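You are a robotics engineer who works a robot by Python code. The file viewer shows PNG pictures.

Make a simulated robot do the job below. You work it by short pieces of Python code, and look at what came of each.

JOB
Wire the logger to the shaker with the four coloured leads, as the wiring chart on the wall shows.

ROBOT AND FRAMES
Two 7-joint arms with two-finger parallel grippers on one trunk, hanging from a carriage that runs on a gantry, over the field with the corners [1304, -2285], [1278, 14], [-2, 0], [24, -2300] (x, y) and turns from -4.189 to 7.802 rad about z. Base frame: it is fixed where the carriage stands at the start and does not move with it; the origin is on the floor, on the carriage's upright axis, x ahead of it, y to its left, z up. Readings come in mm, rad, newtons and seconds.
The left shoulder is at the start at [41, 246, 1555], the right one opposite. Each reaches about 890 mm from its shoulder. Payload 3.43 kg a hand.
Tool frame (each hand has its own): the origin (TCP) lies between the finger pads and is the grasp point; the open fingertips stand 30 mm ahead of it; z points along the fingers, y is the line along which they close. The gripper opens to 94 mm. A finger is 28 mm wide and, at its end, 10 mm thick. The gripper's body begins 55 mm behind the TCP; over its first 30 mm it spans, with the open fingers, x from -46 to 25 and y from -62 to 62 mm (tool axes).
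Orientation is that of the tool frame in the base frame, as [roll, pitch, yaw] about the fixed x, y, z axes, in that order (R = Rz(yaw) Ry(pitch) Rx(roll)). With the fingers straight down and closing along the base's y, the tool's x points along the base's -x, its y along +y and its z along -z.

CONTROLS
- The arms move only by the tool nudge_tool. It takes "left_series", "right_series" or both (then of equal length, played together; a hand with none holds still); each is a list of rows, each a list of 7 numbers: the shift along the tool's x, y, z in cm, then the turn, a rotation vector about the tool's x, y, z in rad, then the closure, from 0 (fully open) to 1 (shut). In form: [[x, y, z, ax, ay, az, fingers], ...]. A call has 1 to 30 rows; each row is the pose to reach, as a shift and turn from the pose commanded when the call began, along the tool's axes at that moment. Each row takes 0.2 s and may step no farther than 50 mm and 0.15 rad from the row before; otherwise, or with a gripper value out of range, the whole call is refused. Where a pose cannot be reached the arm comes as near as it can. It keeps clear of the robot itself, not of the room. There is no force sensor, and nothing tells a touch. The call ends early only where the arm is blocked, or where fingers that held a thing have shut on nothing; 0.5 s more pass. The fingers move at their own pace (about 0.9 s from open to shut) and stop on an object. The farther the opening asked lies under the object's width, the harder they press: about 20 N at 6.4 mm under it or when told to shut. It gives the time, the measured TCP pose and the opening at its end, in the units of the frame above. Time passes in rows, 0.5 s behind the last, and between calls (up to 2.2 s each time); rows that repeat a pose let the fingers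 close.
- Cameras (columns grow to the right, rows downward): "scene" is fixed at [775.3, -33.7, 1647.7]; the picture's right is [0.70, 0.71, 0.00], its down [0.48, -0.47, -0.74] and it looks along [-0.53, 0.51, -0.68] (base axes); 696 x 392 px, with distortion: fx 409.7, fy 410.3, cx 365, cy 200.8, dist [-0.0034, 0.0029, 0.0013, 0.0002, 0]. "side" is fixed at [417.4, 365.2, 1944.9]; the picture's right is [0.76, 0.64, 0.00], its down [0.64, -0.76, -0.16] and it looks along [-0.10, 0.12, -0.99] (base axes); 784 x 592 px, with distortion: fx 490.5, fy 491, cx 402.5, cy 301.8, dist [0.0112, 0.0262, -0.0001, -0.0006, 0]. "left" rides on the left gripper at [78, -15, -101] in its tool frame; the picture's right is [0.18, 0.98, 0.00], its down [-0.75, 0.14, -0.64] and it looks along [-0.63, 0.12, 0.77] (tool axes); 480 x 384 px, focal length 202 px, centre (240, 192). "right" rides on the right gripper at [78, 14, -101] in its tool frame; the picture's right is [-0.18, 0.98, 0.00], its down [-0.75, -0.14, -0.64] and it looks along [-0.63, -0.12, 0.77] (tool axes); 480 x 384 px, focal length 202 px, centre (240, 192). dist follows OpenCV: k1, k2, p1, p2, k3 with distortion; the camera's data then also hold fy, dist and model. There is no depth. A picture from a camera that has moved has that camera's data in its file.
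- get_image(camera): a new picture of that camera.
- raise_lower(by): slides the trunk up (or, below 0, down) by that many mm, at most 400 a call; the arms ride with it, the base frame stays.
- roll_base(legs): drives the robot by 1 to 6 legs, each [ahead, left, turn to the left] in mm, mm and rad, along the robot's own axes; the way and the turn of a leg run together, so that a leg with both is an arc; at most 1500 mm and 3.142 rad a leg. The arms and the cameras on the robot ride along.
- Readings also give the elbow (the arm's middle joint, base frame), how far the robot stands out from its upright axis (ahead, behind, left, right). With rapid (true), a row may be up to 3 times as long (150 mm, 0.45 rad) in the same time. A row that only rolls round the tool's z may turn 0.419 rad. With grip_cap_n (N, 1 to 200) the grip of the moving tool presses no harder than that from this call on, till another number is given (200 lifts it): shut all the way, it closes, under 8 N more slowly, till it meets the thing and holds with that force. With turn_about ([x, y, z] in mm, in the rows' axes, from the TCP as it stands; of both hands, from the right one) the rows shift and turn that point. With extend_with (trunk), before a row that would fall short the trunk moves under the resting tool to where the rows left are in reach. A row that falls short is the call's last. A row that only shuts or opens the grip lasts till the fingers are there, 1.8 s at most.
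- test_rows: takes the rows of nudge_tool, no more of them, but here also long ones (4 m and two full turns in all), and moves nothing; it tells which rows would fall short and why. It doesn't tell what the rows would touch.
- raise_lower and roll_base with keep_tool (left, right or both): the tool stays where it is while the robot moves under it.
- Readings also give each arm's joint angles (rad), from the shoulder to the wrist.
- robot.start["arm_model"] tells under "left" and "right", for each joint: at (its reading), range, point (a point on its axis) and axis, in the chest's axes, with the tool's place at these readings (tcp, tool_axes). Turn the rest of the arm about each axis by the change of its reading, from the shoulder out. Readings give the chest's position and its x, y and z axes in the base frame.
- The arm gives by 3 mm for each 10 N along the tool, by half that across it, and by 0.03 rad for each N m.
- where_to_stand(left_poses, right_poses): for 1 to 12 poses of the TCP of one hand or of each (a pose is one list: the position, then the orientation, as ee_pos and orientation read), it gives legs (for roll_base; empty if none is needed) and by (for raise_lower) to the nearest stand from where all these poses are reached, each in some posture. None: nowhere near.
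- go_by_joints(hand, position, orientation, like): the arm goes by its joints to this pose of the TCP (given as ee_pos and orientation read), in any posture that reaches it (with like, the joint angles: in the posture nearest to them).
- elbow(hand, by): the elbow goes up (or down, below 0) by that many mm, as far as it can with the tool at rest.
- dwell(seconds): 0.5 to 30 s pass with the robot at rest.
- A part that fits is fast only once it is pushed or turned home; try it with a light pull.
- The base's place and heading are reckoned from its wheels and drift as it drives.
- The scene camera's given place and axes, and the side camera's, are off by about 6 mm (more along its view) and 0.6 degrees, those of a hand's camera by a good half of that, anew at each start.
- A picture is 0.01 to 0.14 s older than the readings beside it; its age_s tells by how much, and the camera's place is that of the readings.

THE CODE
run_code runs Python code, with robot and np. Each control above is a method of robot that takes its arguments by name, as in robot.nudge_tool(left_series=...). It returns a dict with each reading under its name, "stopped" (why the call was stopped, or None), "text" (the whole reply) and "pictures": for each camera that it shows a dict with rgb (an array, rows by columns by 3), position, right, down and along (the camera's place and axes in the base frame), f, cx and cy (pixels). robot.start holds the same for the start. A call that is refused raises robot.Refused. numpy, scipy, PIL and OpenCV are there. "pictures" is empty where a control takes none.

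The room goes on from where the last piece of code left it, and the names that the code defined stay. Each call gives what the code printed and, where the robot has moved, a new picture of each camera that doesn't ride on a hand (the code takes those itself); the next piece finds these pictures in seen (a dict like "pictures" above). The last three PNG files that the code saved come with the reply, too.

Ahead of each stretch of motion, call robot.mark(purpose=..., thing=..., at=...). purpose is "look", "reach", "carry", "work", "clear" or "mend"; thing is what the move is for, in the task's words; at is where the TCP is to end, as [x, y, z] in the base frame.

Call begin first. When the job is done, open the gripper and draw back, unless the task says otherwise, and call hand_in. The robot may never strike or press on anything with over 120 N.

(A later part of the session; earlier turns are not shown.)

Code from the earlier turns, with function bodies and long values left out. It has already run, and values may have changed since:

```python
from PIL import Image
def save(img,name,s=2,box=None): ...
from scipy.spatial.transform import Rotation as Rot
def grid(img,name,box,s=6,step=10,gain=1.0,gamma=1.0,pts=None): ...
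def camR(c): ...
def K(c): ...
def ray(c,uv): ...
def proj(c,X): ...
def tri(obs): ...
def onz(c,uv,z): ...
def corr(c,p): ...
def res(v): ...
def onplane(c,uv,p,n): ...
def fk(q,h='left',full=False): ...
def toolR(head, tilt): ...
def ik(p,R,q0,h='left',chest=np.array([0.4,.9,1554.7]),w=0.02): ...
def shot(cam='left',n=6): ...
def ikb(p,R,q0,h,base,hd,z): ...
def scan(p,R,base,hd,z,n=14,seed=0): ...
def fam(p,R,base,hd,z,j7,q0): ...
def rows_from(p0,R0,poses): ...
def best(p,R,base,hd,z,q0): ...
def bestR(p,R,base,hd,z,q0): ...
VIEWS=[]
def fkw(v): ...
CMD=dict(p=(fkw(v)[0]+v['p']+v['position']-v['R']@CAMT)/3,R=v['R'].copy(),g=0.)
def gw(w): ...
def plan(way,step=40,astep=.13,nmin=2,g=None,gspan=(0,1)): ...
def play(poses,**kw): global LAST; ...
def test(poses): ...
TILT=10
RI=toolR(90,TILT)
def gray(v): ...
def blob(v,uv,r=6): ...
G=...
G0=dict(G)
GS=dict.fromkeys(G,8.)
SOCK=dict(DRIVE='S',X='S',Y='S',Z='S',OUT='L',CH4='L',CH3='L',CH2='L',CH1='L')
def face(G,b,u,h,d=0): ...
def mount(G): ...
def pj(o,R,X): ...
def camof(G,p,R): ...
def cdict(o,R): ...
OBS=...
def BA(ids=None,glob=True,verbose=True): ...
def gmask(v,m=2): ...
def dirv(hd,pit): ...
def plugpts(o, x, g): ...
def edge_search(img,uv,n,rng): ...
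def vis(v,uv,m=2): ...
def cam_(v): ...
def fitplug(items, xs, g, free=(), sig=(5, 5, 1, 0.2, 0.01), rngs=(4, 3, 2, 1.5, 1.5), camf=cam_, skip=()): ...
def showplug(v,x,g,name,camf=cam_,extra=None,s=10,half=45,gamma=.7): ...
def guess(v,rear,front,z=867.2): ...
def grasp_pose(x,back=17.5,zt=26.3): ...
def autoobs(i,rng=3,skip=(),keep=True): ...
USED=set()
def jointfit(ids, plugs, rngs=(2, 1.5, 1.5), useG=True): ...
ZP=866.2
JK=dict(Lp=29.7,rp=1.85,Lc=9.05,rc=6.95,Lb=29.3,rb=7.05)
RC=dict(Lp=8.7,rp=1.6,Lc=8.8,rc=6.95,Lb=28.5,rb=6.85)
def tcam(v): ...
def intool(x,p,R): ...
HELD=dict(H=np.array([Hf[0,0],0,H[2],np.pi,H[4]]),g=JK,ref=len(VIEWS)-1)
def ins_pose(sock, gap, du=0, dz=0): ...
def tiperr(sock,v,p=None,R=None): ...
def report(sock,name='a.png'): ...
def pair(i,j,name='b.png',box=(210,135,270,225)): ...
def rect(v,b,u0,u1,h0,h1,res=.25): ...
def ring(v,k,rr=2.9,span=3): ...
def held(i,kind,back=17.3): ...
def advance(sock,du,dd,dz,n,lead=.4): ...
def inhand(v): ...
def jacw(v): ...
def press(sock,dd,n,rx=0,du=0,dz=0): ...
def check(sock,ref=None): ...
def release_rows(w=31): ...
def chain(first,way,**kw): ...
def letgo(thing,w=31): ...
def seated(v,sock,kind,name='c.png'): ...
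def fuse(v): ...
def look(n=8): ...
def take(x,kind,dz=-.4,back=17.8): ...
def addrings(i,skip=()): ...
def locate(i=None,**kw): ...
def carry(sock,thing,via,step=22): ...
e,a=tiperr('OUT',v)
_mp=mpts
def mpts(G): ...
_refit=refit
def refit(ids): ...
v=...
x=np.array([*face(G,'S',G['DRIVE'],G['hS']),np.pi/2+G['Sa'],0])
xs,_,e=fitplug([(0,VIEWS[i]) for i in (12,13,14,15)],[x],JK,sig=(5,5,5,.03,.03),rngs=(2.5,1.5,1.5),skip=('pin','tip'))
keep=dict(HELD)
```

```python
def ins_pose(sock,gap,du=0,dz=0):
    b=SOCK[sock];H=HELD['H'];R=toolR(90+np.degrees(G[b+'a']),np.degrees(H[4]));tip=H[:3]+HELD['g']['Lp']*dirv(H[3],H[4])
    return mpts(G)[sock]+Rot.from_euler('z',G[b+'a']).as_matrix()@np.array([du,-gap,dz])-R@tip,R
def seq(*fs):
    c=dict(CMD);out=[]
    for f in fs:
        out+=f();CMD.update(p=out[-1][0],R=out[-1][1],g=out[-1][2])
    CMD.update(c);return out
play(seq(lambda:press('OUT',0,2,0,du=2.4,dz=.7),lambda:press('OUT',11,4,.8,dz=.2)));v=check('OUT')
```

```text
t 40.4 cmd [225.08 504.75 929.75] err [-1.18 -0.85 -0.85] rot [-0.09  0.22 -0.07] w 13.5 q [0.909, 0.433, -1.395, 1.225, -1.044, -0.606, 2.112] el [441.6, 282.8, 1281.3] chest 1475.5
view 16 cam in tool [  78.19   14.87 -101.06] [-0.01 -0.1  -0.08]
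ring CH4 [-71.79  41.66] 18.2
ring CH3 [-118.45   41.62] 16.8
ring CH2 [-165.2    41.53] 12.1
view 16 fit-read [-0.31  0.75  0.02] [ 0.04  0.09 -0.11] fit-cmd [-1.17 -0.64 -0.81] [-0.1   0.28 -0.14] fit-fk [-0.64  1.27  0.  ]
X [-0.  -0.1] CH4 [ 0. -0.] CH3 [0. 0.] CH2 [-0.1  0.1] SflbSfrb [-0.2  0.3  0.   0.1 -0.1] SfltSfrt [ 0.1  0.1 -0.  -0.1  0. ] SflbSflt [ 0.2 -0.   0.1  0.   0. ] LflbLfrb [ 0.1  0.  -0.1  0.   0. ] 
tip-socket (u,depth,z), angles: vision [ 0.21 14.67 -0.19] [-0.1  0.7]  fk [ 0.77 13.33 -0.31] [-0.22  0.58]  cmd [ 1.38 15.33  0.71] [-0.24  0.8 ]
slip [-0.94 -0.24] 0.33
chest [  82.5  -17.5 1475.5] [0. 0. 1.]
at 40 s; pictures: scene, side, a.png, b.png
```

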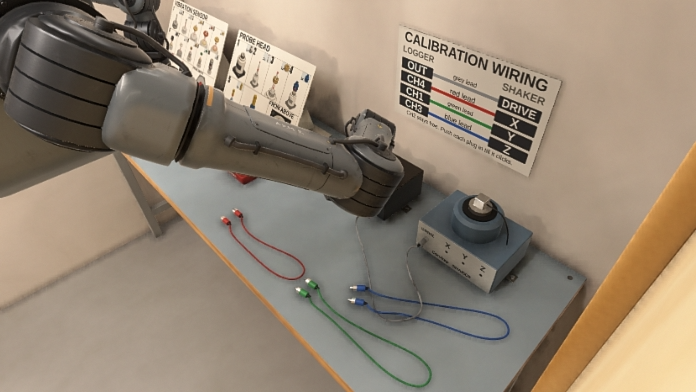

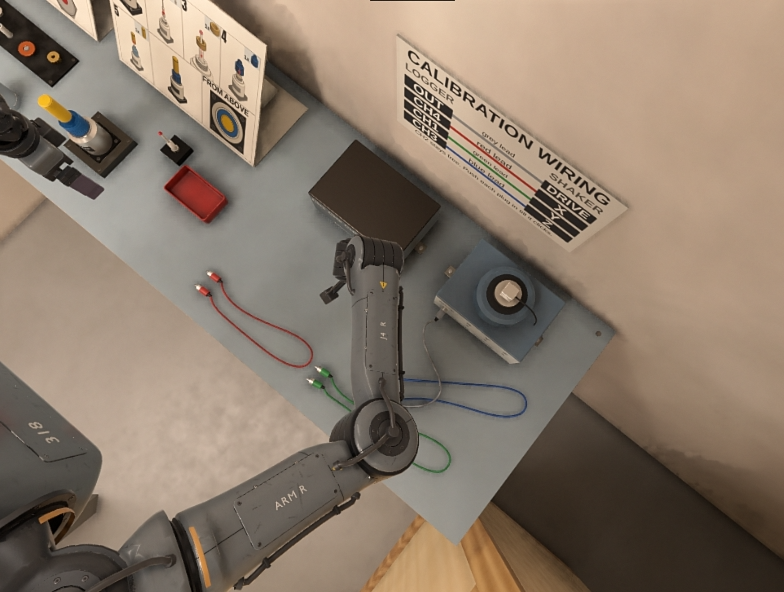

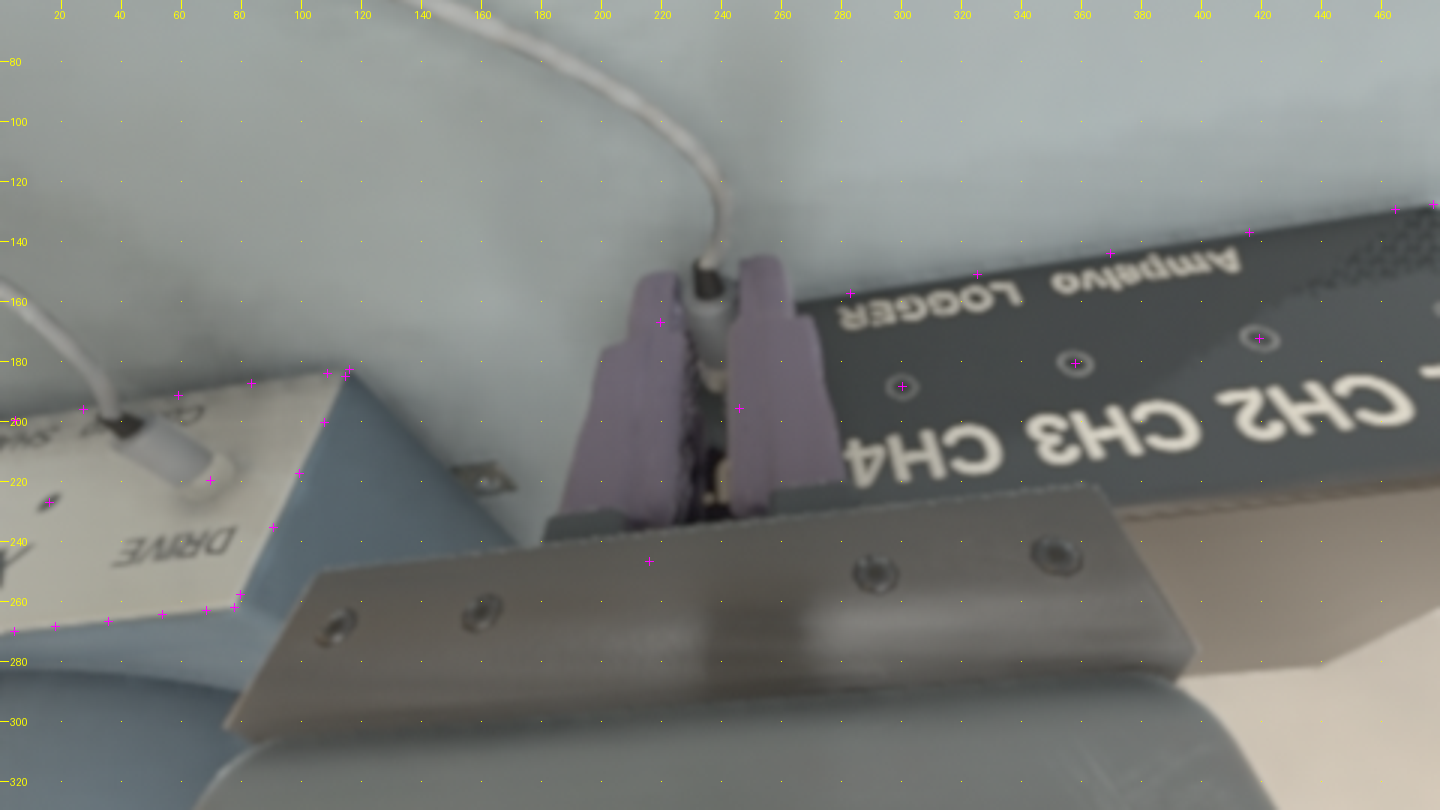

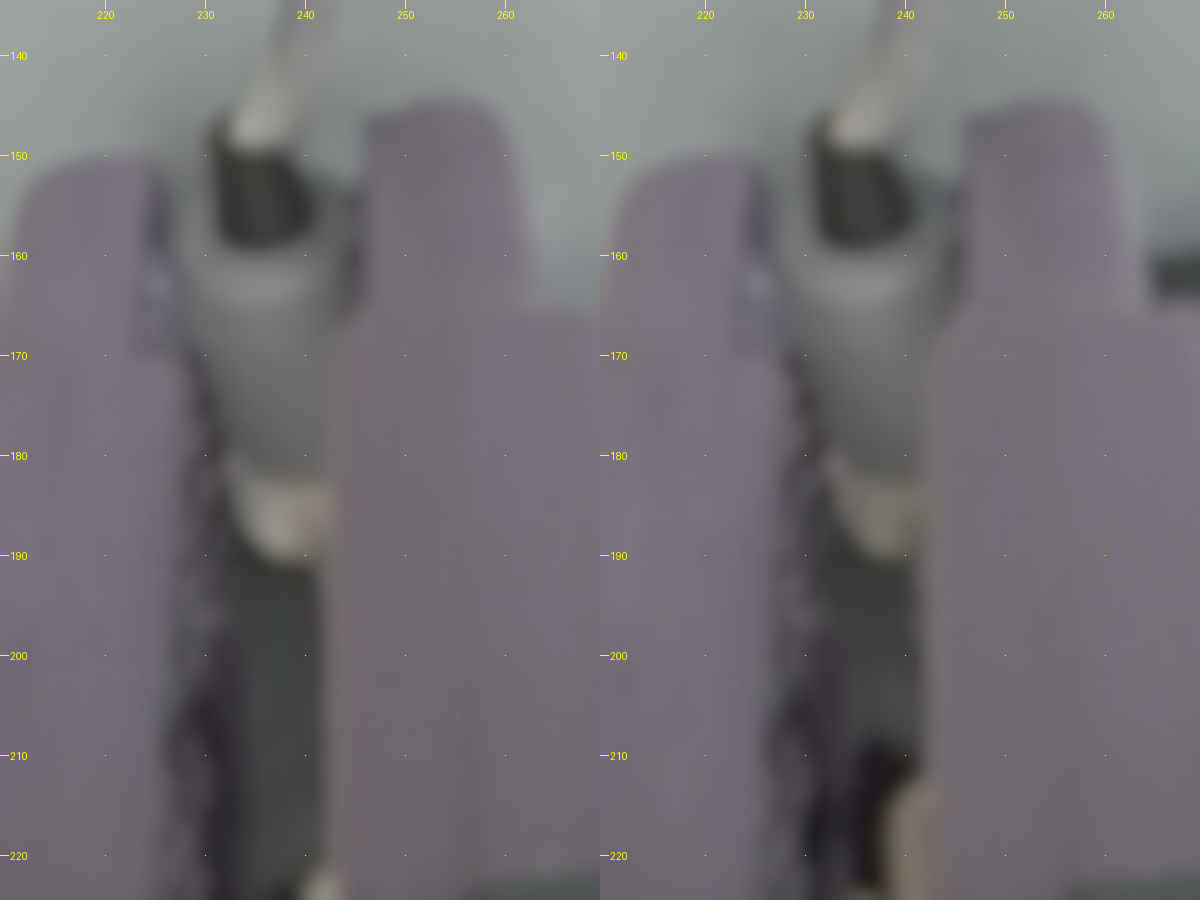

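```python
USED.add('OUT')
play(seq(lambda:press('OUT',14,4,0),lambda:press('OUT',10,4,.3,dz=.3)));v=check('OUT');print(v['cax'].round(4).tolist())
```

```text
t 42.2 cmd [224.76 528.62 930.02] err [-1.36 -9.02  0.18] rot [-1.07 -0.09  0.11] w 13.5 q [0.934, 0.386, -1.386, 1.122, -1.051, -0.572, 2.063] el [425.5, 291.0, 1284.7] chest 1474.2
view 17 cam in tool [  76.39   14.87 -100.18] [ 0.01 -0.05 -0.07]
ring CH4 [-71.81  41.55] 18.2
ring CH3 [-118.49   41.48] 16.1
ring CH2 [-165.21   41.4 ] 12.2
view 17 fit-read [0.2  1.29 0.27] [ 0.05 -0.04  0.02] fit-cmd [-1.15 -7.76 -0.61] [-1.09 -0.13  0.17] fit-fk [0.18 1.31 1.34]
CH4 [-0.  -0.1] CH3 [-0. -0.] CH2 [-0.   0.1] SflbSfrb [0.1 0.1 0.3 0.2 0.2] SfltSfrt [ 0.  -0.  -0.1 -0.  -0.2] SflbSflt [ 0.1  0.1 -0.1 -0.1  0. ] LflbLfrb [ 0.1  0.   0.   0.  -0.1] 
tip-socket (u,depth,z), angles: vision [ 0.02 31.12 -0.36] [-0.41  0.  ]  fk [-0.23 29.75 -1.81] [-0.44 -0.12]  cmd [ 1.38 39.32  1.26] [-0.24  1.1 ]
slip [-1.28 -0.37] 0.19
chest [  81.8  -19.2 1474.2] [-0.  0.  1.]
[[-0.0062, 1.0, -0.0022], [-1.0, -0.0062, -0.0001], [-0.0001, 0.0022, 1.0]]
at 42 s; pictures: scene, side, a.png, b.png
```

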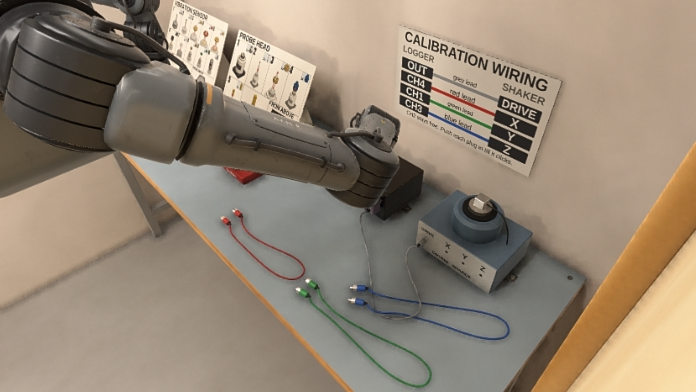

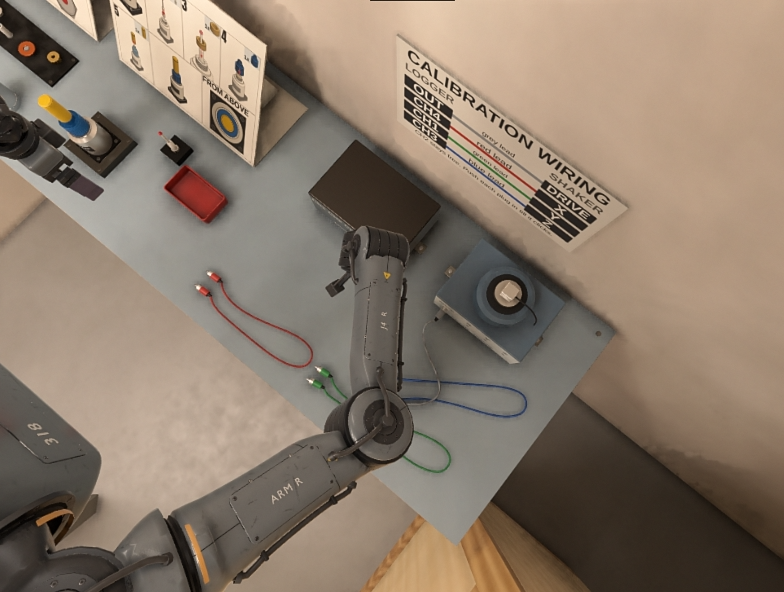

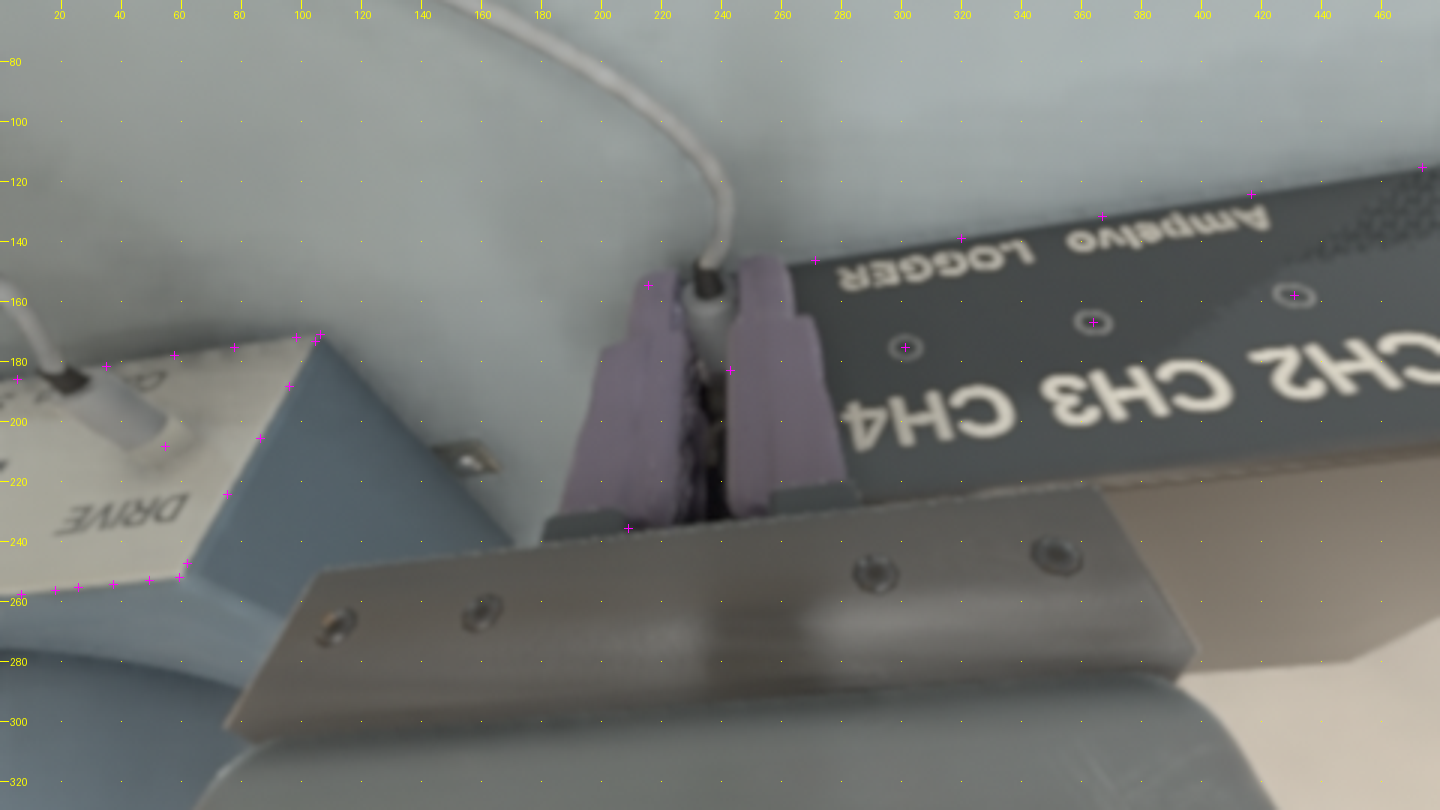

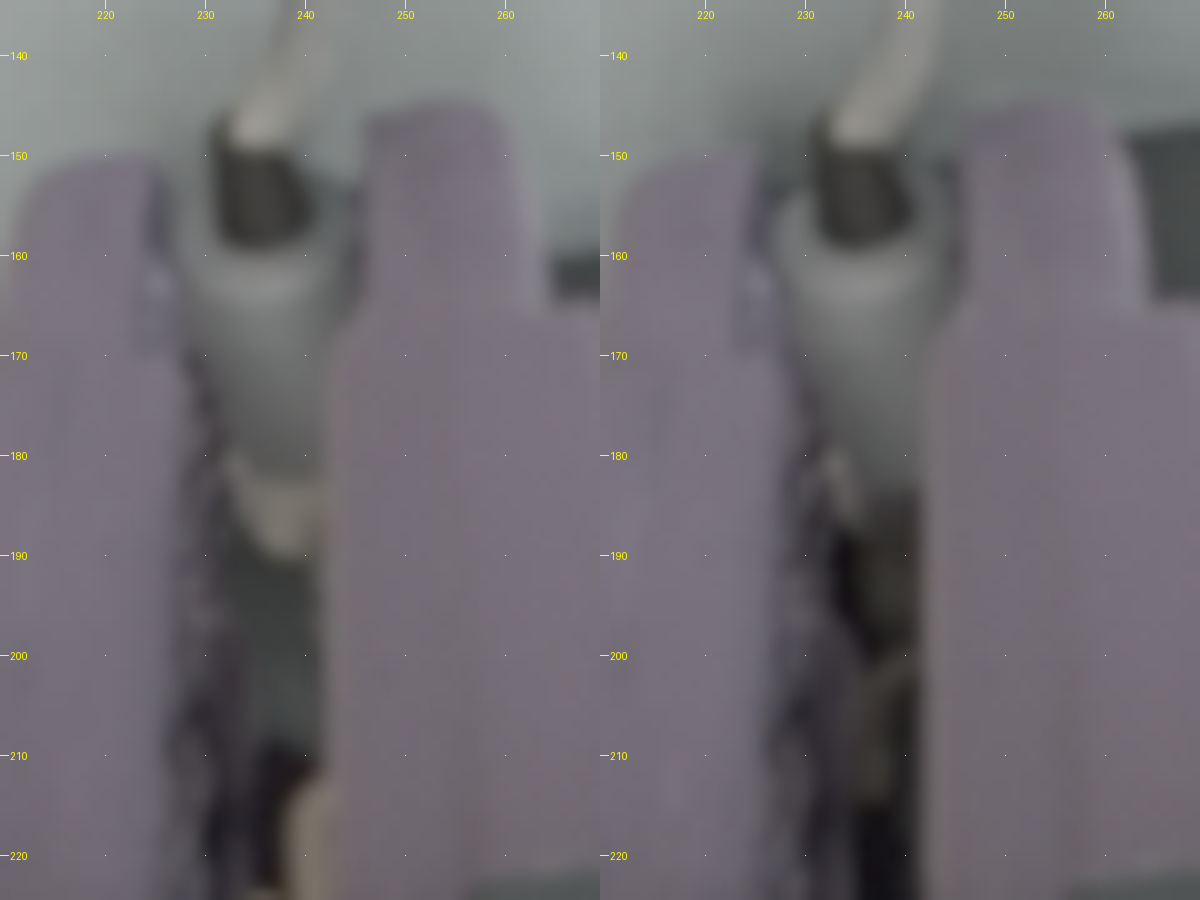

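```python
robot.mark(purpose='work',thing='seat grey plug in OUT and try it with a light pull',at=[224,518,929])
play(seq(lambda:press('OUT',2.5,2,.3),lambda:press('OUT',-15.3,5,-1.9,dz=-.5)));v=check('OUT');print(v['cax'].round(4).tolist())
```

```text
t 43.9 cmd [224.93 516.53 929.65] err [-1.63  2.97  0.65] rot [ 0.58  0.15 -0.14] w 13.5 q [0.941, 0.396, -1.412, 1.141, -1.044, -0.562, 2.089] el [432.0, 289.7, 1283.3] chest 1476.3
view 18 cam in tool [ 77.57  14.44 -99.71] [ 0.01 -0.15 -0.05]
ring CH4 [-71.75  41.59] 18.0
ring CH3 [-118.49   41.5 ] 16.2
ring CH2 [-165.31   41.48] 12.8
view 18 fit-read [-0.11  0.55 -0.93] [ 0.05 -0.03  0.02] fit-cmd [-1.34  4.2  -0.11] [ 0.64  0.06 -0.09] fit-fk [-0.52 -0.13 -1.09]
CH4 [ 0.  -0.1] CH3 [ 0. -0.] CH2 [-0.1  0. ] SflbSfrb [ 0.   0.1  0.1  0.5 -0.1] SfltSfrt [-0.1  0.  -0.1 -0.1 -0.1] SflbSflt [-0.  -0.1  0.1  0.   0.1] LflbLfrb [ 0.1  0.   0.  -0.  -0.1] 
tip-socket (u,depth,z), angles: vision [ 0.16 31.05 -0.11] [-0.15  0.13]  fk [ 0.7  31.15  0.92] [-0.15  0.07]  cmd [ 1.38 26.55 -0.58] [-0.24 -0.5 ]
slip [-1.43 -0.44] 0.19
chest [  81.8  -15.8 1476.3] [ 0. -0.  1.]
[[-0.0065, 1.0, 0.0009], [-1.0, -0.0065, 0.0002], [0.0002, -0.0009, 1.0]]
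at 44 s; pictures: scene, side, a.png, b.png
```

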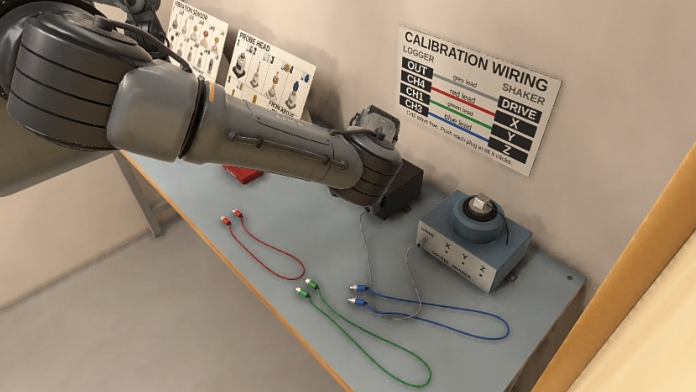

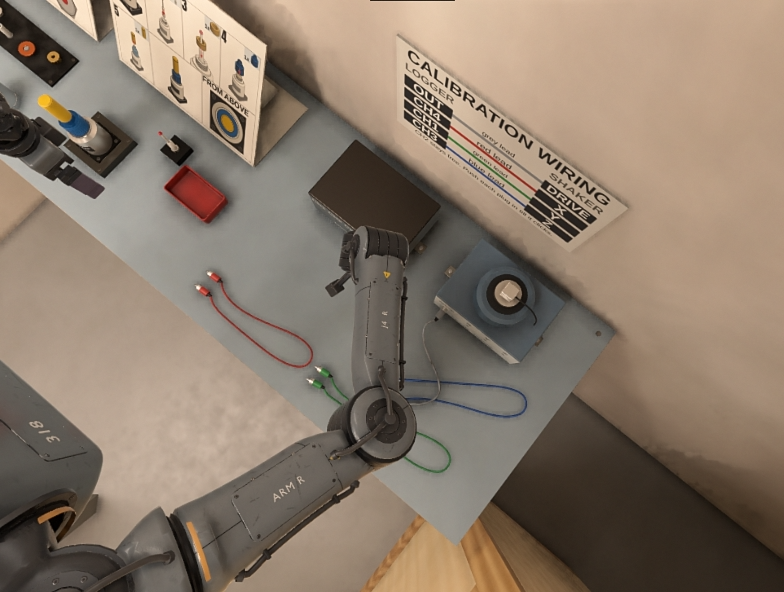

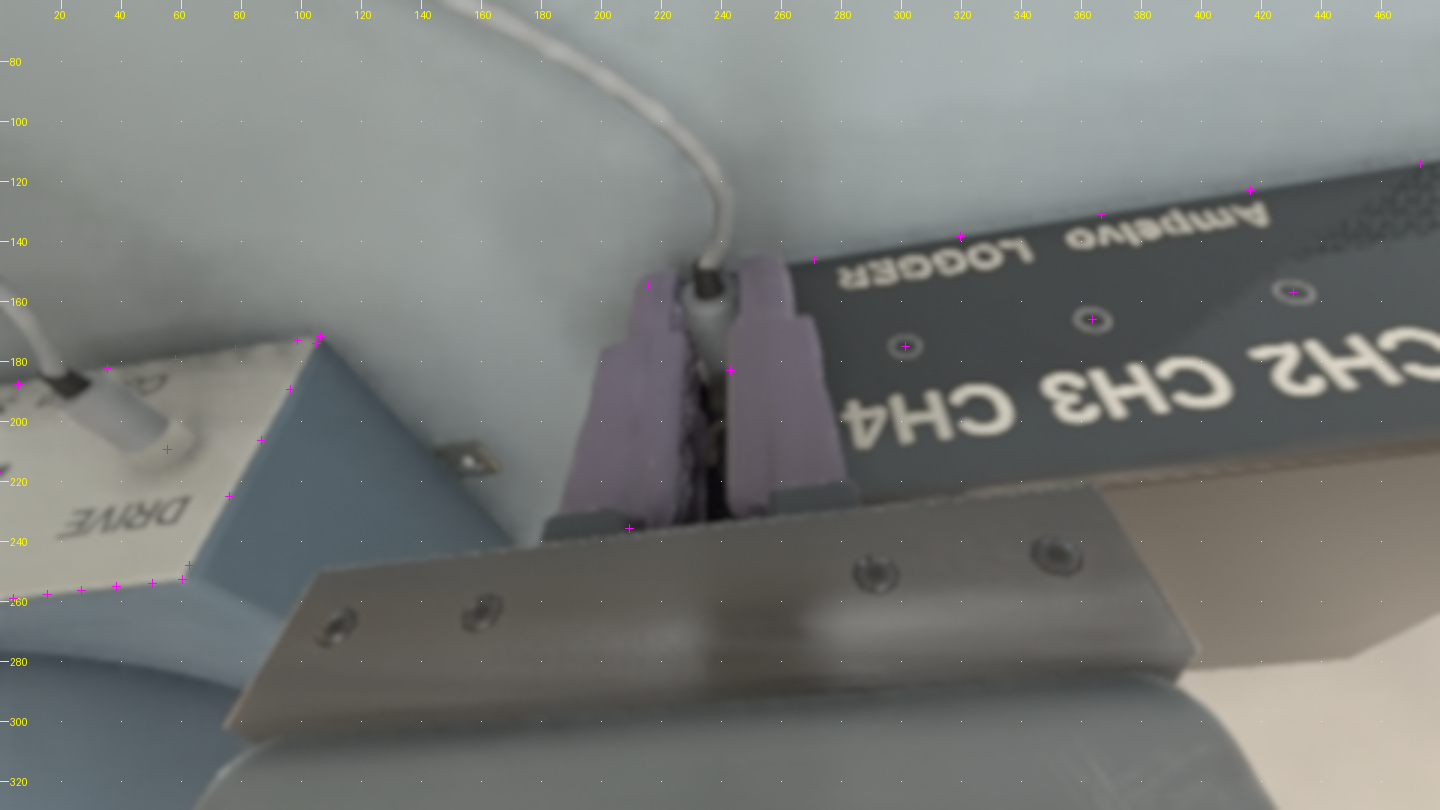

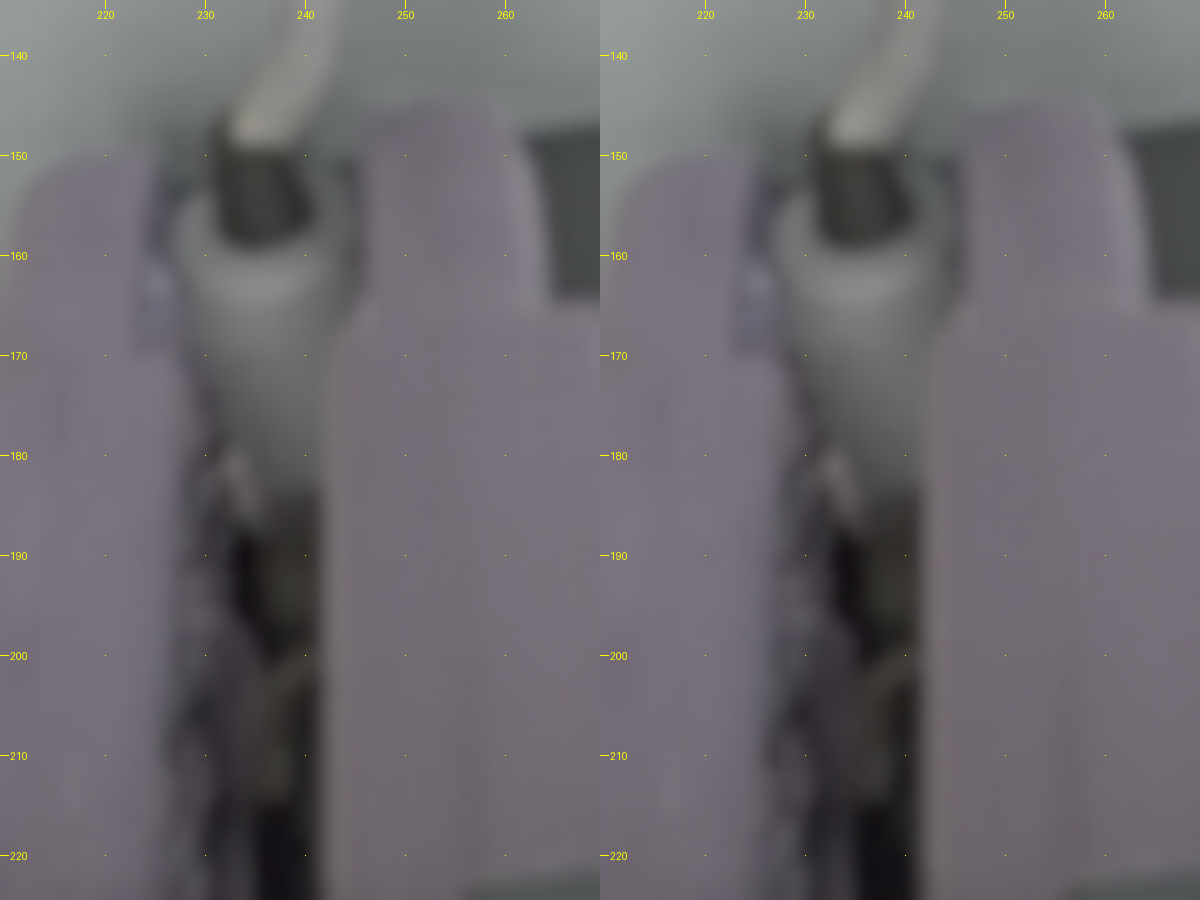

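```python
v12=VIEWS[12]
xb,_,e=fitplug([(0,v12),(1,v12)],[guess(v12,(290,82),(319,99)),guess(v12,(319,42),(356,57))],RC,sig=(5,5,.05,.2,.002),skip=('pin',));print(xb*[1,1,1,57.3,57.3])
letgo('grey plug in OUT')
def reach(x,thing,kind,via=(),h=45,step=34):
    pg,Rg=grasp_pose(x)
    robot.mark(purpose='reach',thing=thing,at=pg.tolist())
    play(plan([(CMD['p']+[0,-10,28],CMD['R'])]+list(via)+[(pg-Rg[:,2]*h,Rg)],step=step))
    v=look();locate();grid(v['rgb'],'a.png',(0,0,480,290),3,step=20,gamma=.7)
    x=np.array(x);x[2]=ZP
    xs,_,e=fitplug([(0,v)],[x],kind,sig=(8,8,.05,.2,.002),rngs=(7,5,4,3,2,1.5,1.5));print(xs*[1,1,1,57.3,57.3],e)
    showplug(v,xs[0],kind,'b.png');return v,xs[0]
x=xb[0]+[-3,3,0,0,0]
v,x=reach(x,'blue lead, plug for shaker Z',RC,via=[([305,420,965],toolR(150,TILT))])
```

```text
[[361.49 334.06 867.19 212.81  -0.05]
 [378.02 306.3  867.19 221.13  -0.06]]
t 44.6 cmd [224.93 516.53 929.65] err [-0.73  0.07 -0.35] rot [-0.05  0.08 -0.09] w 31.6 q [0.941, 0.396, -1.408, 1.143, -1.058, -0.559, 2.096] el [428.8, 290.5, 1286.9] chest 1475.9
t 50.3 cmd [383.61 353.25 937.15] err [-1.31 -0.85  0.05] rot [-0.15 -0.14  0.01] w 31.6 q [1.031, 0.963, -1.74, 1.66, -0.963, -0.175, 0.049] el [586.4, 212.5, 1358.7] chest 1475.5
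view 19 cam in tool [  77.64   13.95 -100.61] [ 0.08 -0.14  0.04]
ring CH4 [-73.63  41.73] 5.8
ring CH3 [-119.44   42.  ] 3.6
ring CH2 [-166.1    42.05] 3.5
ring CH1 [-212.27   45.35] 2.0
view 19 fit-read [ 1.31  0.93 -0.15] [ 0.08 -0.09 -0.02] fit-cmd [-0.26  0.11 -0.34] [-0.05 -0.19 -0.06] fit-fk [1.58 0.91 0.08]
CH4 [0.2 0.3] CH3 [0.4 0.2] CH2 [0.3 0. ] LflbLfrb [ 0.2 -0.1  0.4 -0.2 -0.1] LflbLflt [ 0.1  0.   0.   0.1 -0.5] LfrbLfrt [-0.6 -0.7 -0.4 -0.4 -0.6] 
[[354.28 333.9  866.93 223.35  -0.06]] 0.28537161503877
at 50 s; pictures: scene, side, a.png, b.png
```

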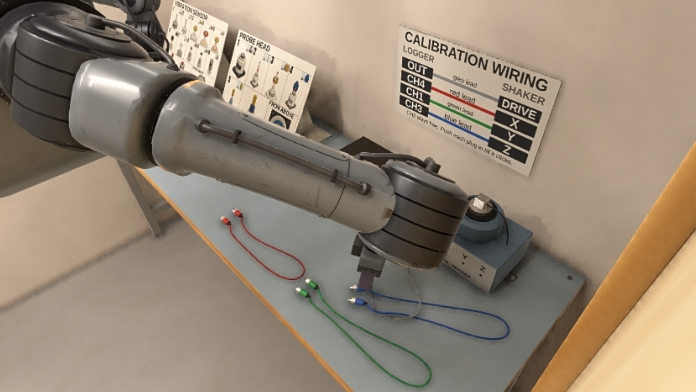

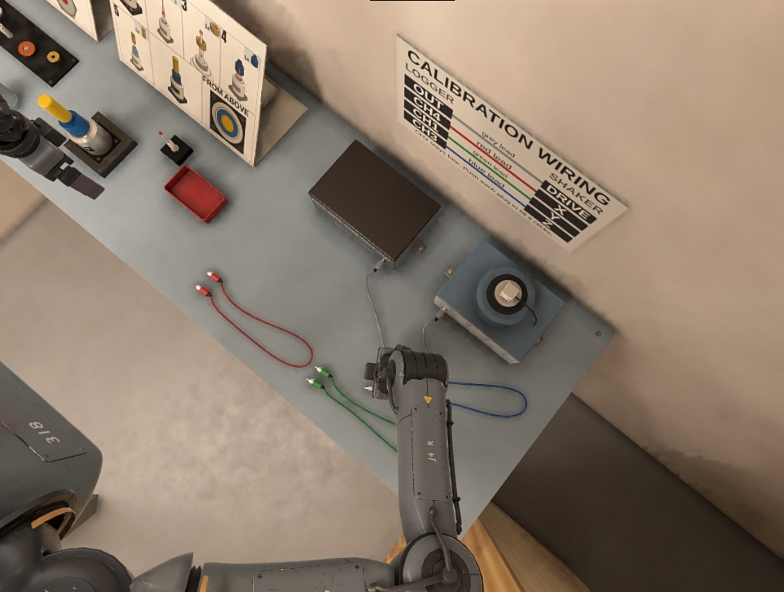

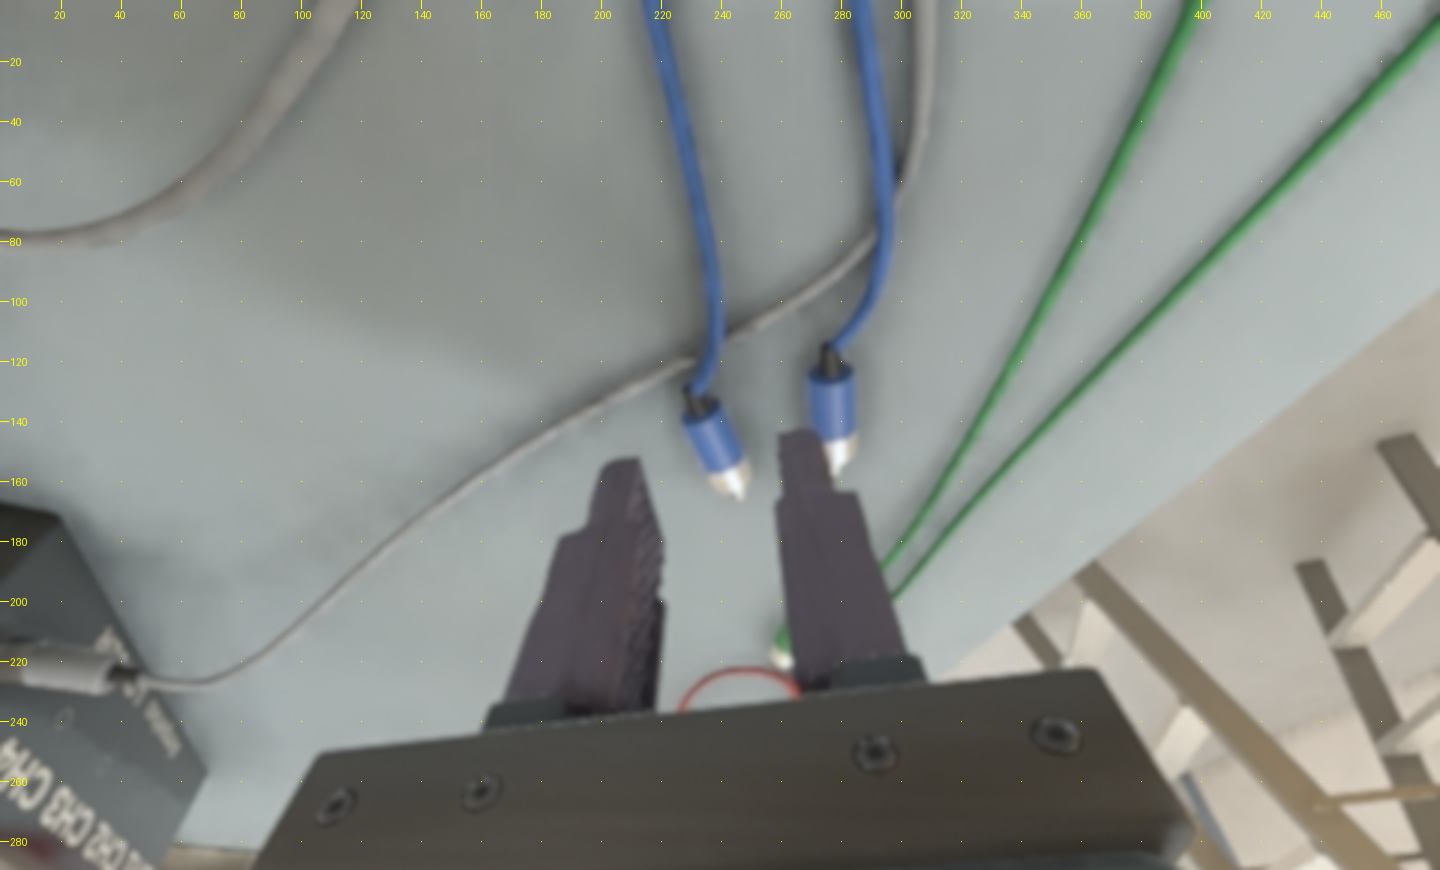

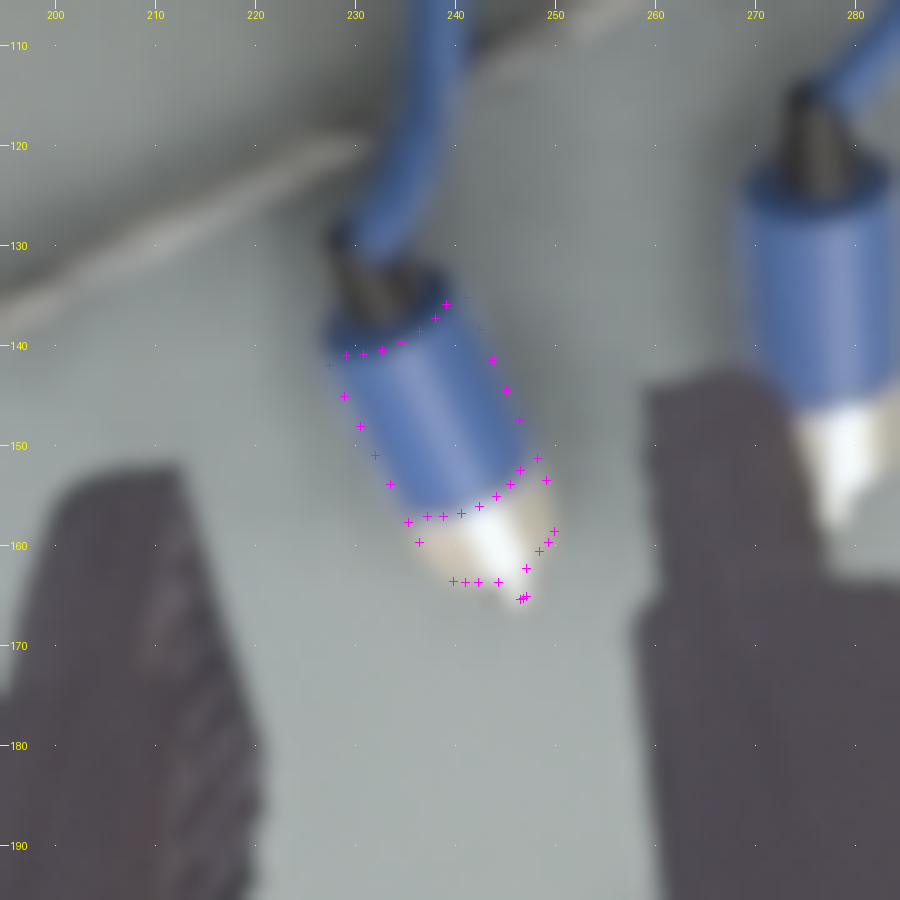

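```python
xb2=x.copy()
xs,_,e=fitplug([(0,v)],[guess(v,(276.5,123),(278,151))],RC,sig=(8,8,.05,.2,.002));xb1=xs[0];print(xb1*[1,1,1,57.3,57.3],e)
pg,Rg=grasp_pose(xb2,17.8)
for s in (8,0,-14,-28,-36): print(Rg.T@(xb1[:3]+s*dirv(xb1[3],0)-pg))
for uv in [(200,134.5),(210,129.5),(220,124.5)]: print('grey',Rg.T@(onz(v['cam'],uv,862)-pg))
seated(v,'OUT',JK)
test([(pg,Rg),(pg+[5,5,40],Rg),([470,400,955],toolR(160,TILT)),([549,490,931],RI),([549,535,931],RI)])
```

```text
[376.57 308.43 867.2  212.77  -0.  ] 0.40080306229352125
[-26.57  32.35  30.72]
[-18.83  33.82  29.35]
[-5.27 36.4  26.96]
[ 8.28 38.97 24.58]
[16.02 40.44 23.21]
grey [ 20.56 -28.46  27.69]
grey [ 21.8  -17.67  27.47]
grey [22.99 -7.3  27.26]
OUT collar-face [-0.12  0.59  0.04] 0.46
every row is in reach
at 50 s; pictures: scene, side, c.png
```

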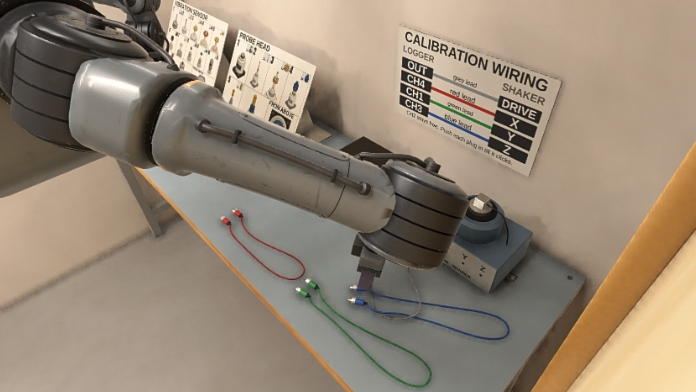

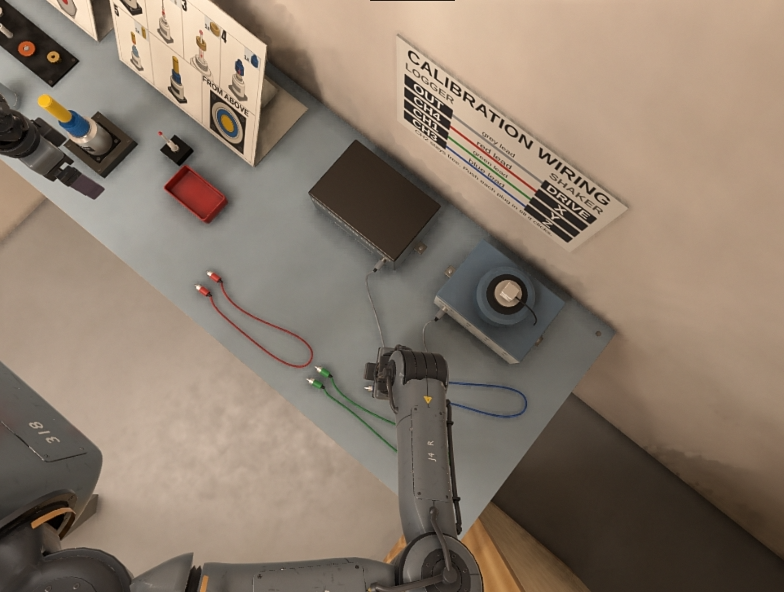

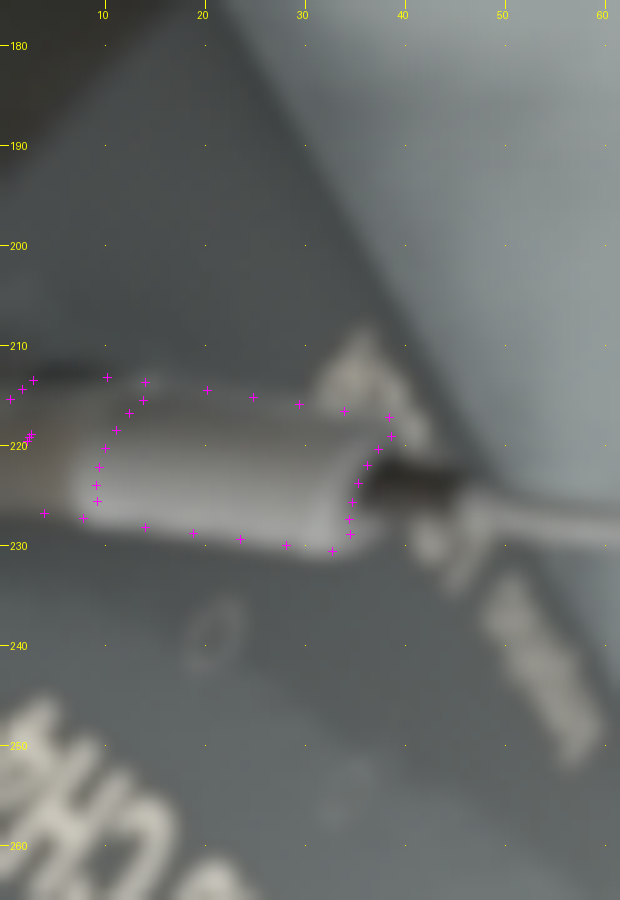

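```python
def take(x,kind,dz=-.6,back=17.8,w=None):
    pg,Rg=grasp_pose(x,back);pg=pg+[0,0,dz]
    a=plan([(pg+[0,0,20],Rg),(pg,Rg)],step=13,g=None if w is None else gw(w),gspan=(0,.15))
    play(a+[(pg,Rg,1.)])
    v=look();locate();held(len(VIEWS)-1,kind);showplug(v,HELD['H'],kind,'b.png',camf=tcam);grid(v['rgb'],'a.png',(0,0,480,290),2.5,step=20,gamma=.7);return v
v=take(xb2,RC,w=25)
```

```text
t 52.3 cmd [370.55 349.25 892.24] err [-0.55 -0.55  0.36] rot [-0.   -0.05  0.04] w 13.3 q [1.007, 0.852, -1.82, 1.529, -0.894, -0.161, -0.141] el [560.7, 231.8, 1337.9] chest 1475.6
view 20 cam in tool [  78.19   12.45 -100.24] [-0.06 -0.2  -0.05]
view 20 fit-read [-0.41  0.33 -0.38] [-0.02 -0.    0.02] fit-cmd [-0.63  0.32  0.26] [-0.08 -0.06  0.07] fit-fk [-0.74 -0.22 -0.65]

held [-18.21   0.    29.17 180.01  10.01] y 0.06608641685000088 0.2257700684689534
at 52 s; pictures: scene, side, b.png, a.png
```

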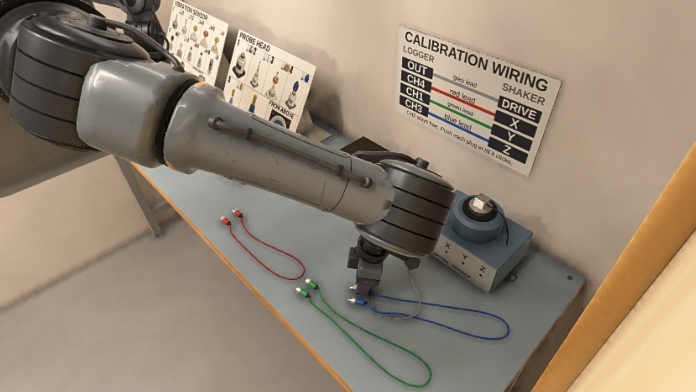

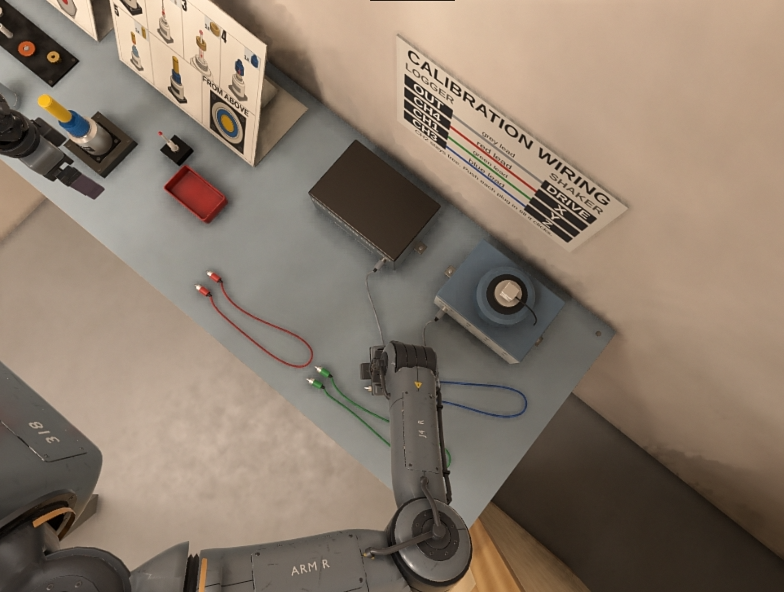

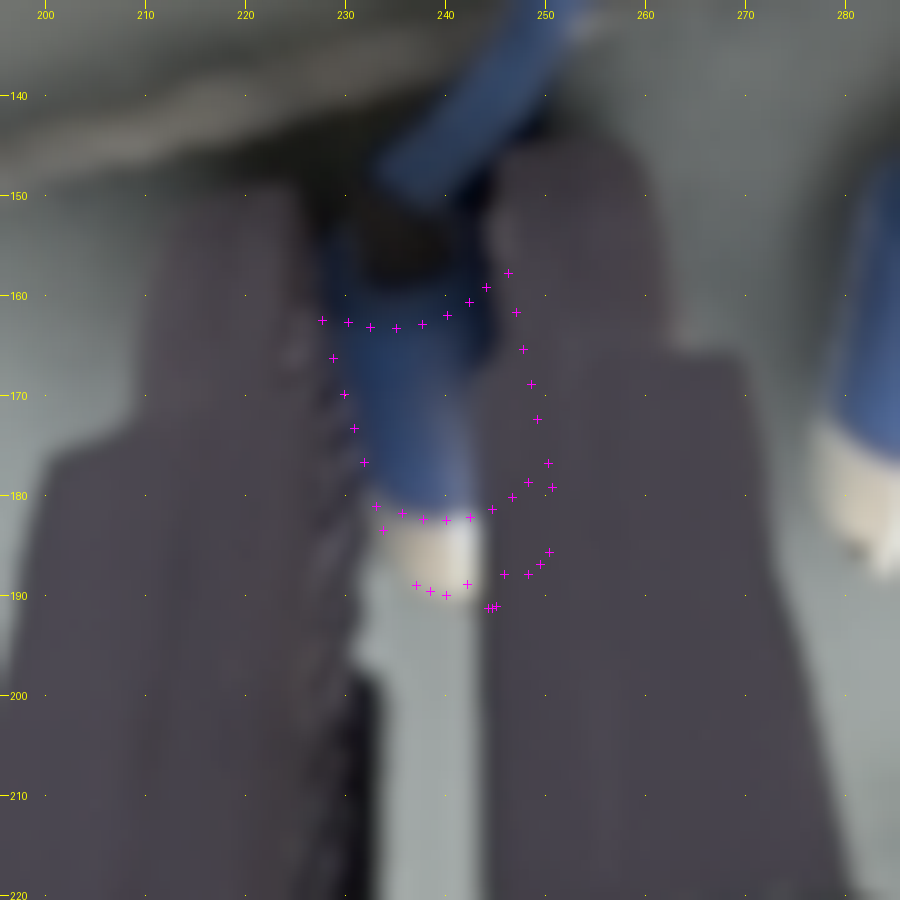

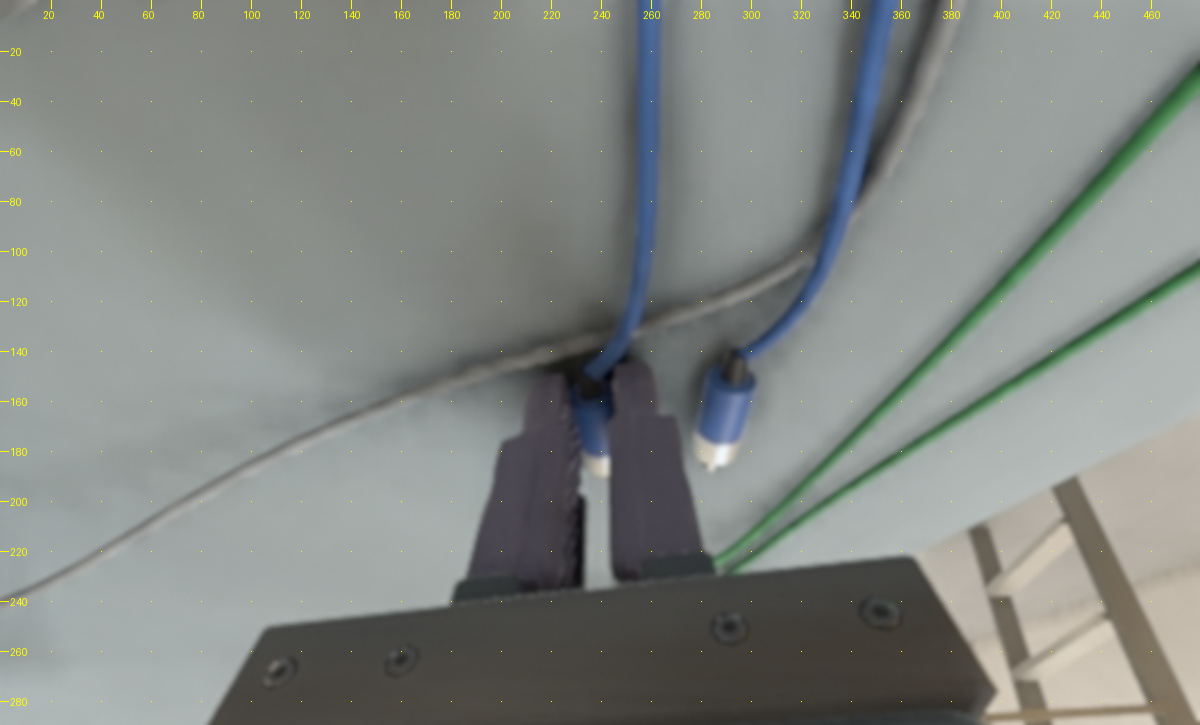

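```python
v=carry('Z','blue lead plug to shaker Z',[(CMD['p']+[2,6,30],toolR(218,TILT)),([440,440,958],toolR(155,TILT))],step=28)
```

```text
t 58.4 cmd [549.88 505.82 930.37] err [1.02 0.28 0.33] rot [-0.04  0.32  0.21] w 13.3 q [0.904, 0.901, -1.389, 1.044, -0.883, -0.168, 1.593] el [574.6, 214.2, 1336.9] chest 1475.9
view 21 cam in tool [  77.79   16.45 -100.19] [ 0.07 -0.07 -0.17]
view 21 fit-read [-0.42  0.46 -0.54] [ 0.02 -0.06 -0.19] fit-cmd [ 0.52  0.89 -0.22] [-0.03  0.17  0.08] fit-fk [-0.34  0.32 -0.53]
X [ 0.1 -0.1] Y [0. 0.] SflbSfrb [-0.1  0.2 -0.2 -0.5 -0. ] SfltSfrt [-0.   0.1  0.2 -0.1 -0. ] SflbSflt [-0.2 -0.   0.  -0.5 -0.3] 
tip-socket (u,depth,z), angles: vision [ 0.41 -8.13 -0.23] [-0.08 -0.03]  fk [ 0.65 -8.44  0.31] [-0.27 -0.02]  cmd [ 0. -9.  0.] [ 0. -0.]
slip [-0.06 -0.02] 0.29
chest [  82.6  -17.2 1475.9] [-0.  0.  1.]
at 58 s; pictures: scene, side, a.png, b.png
```

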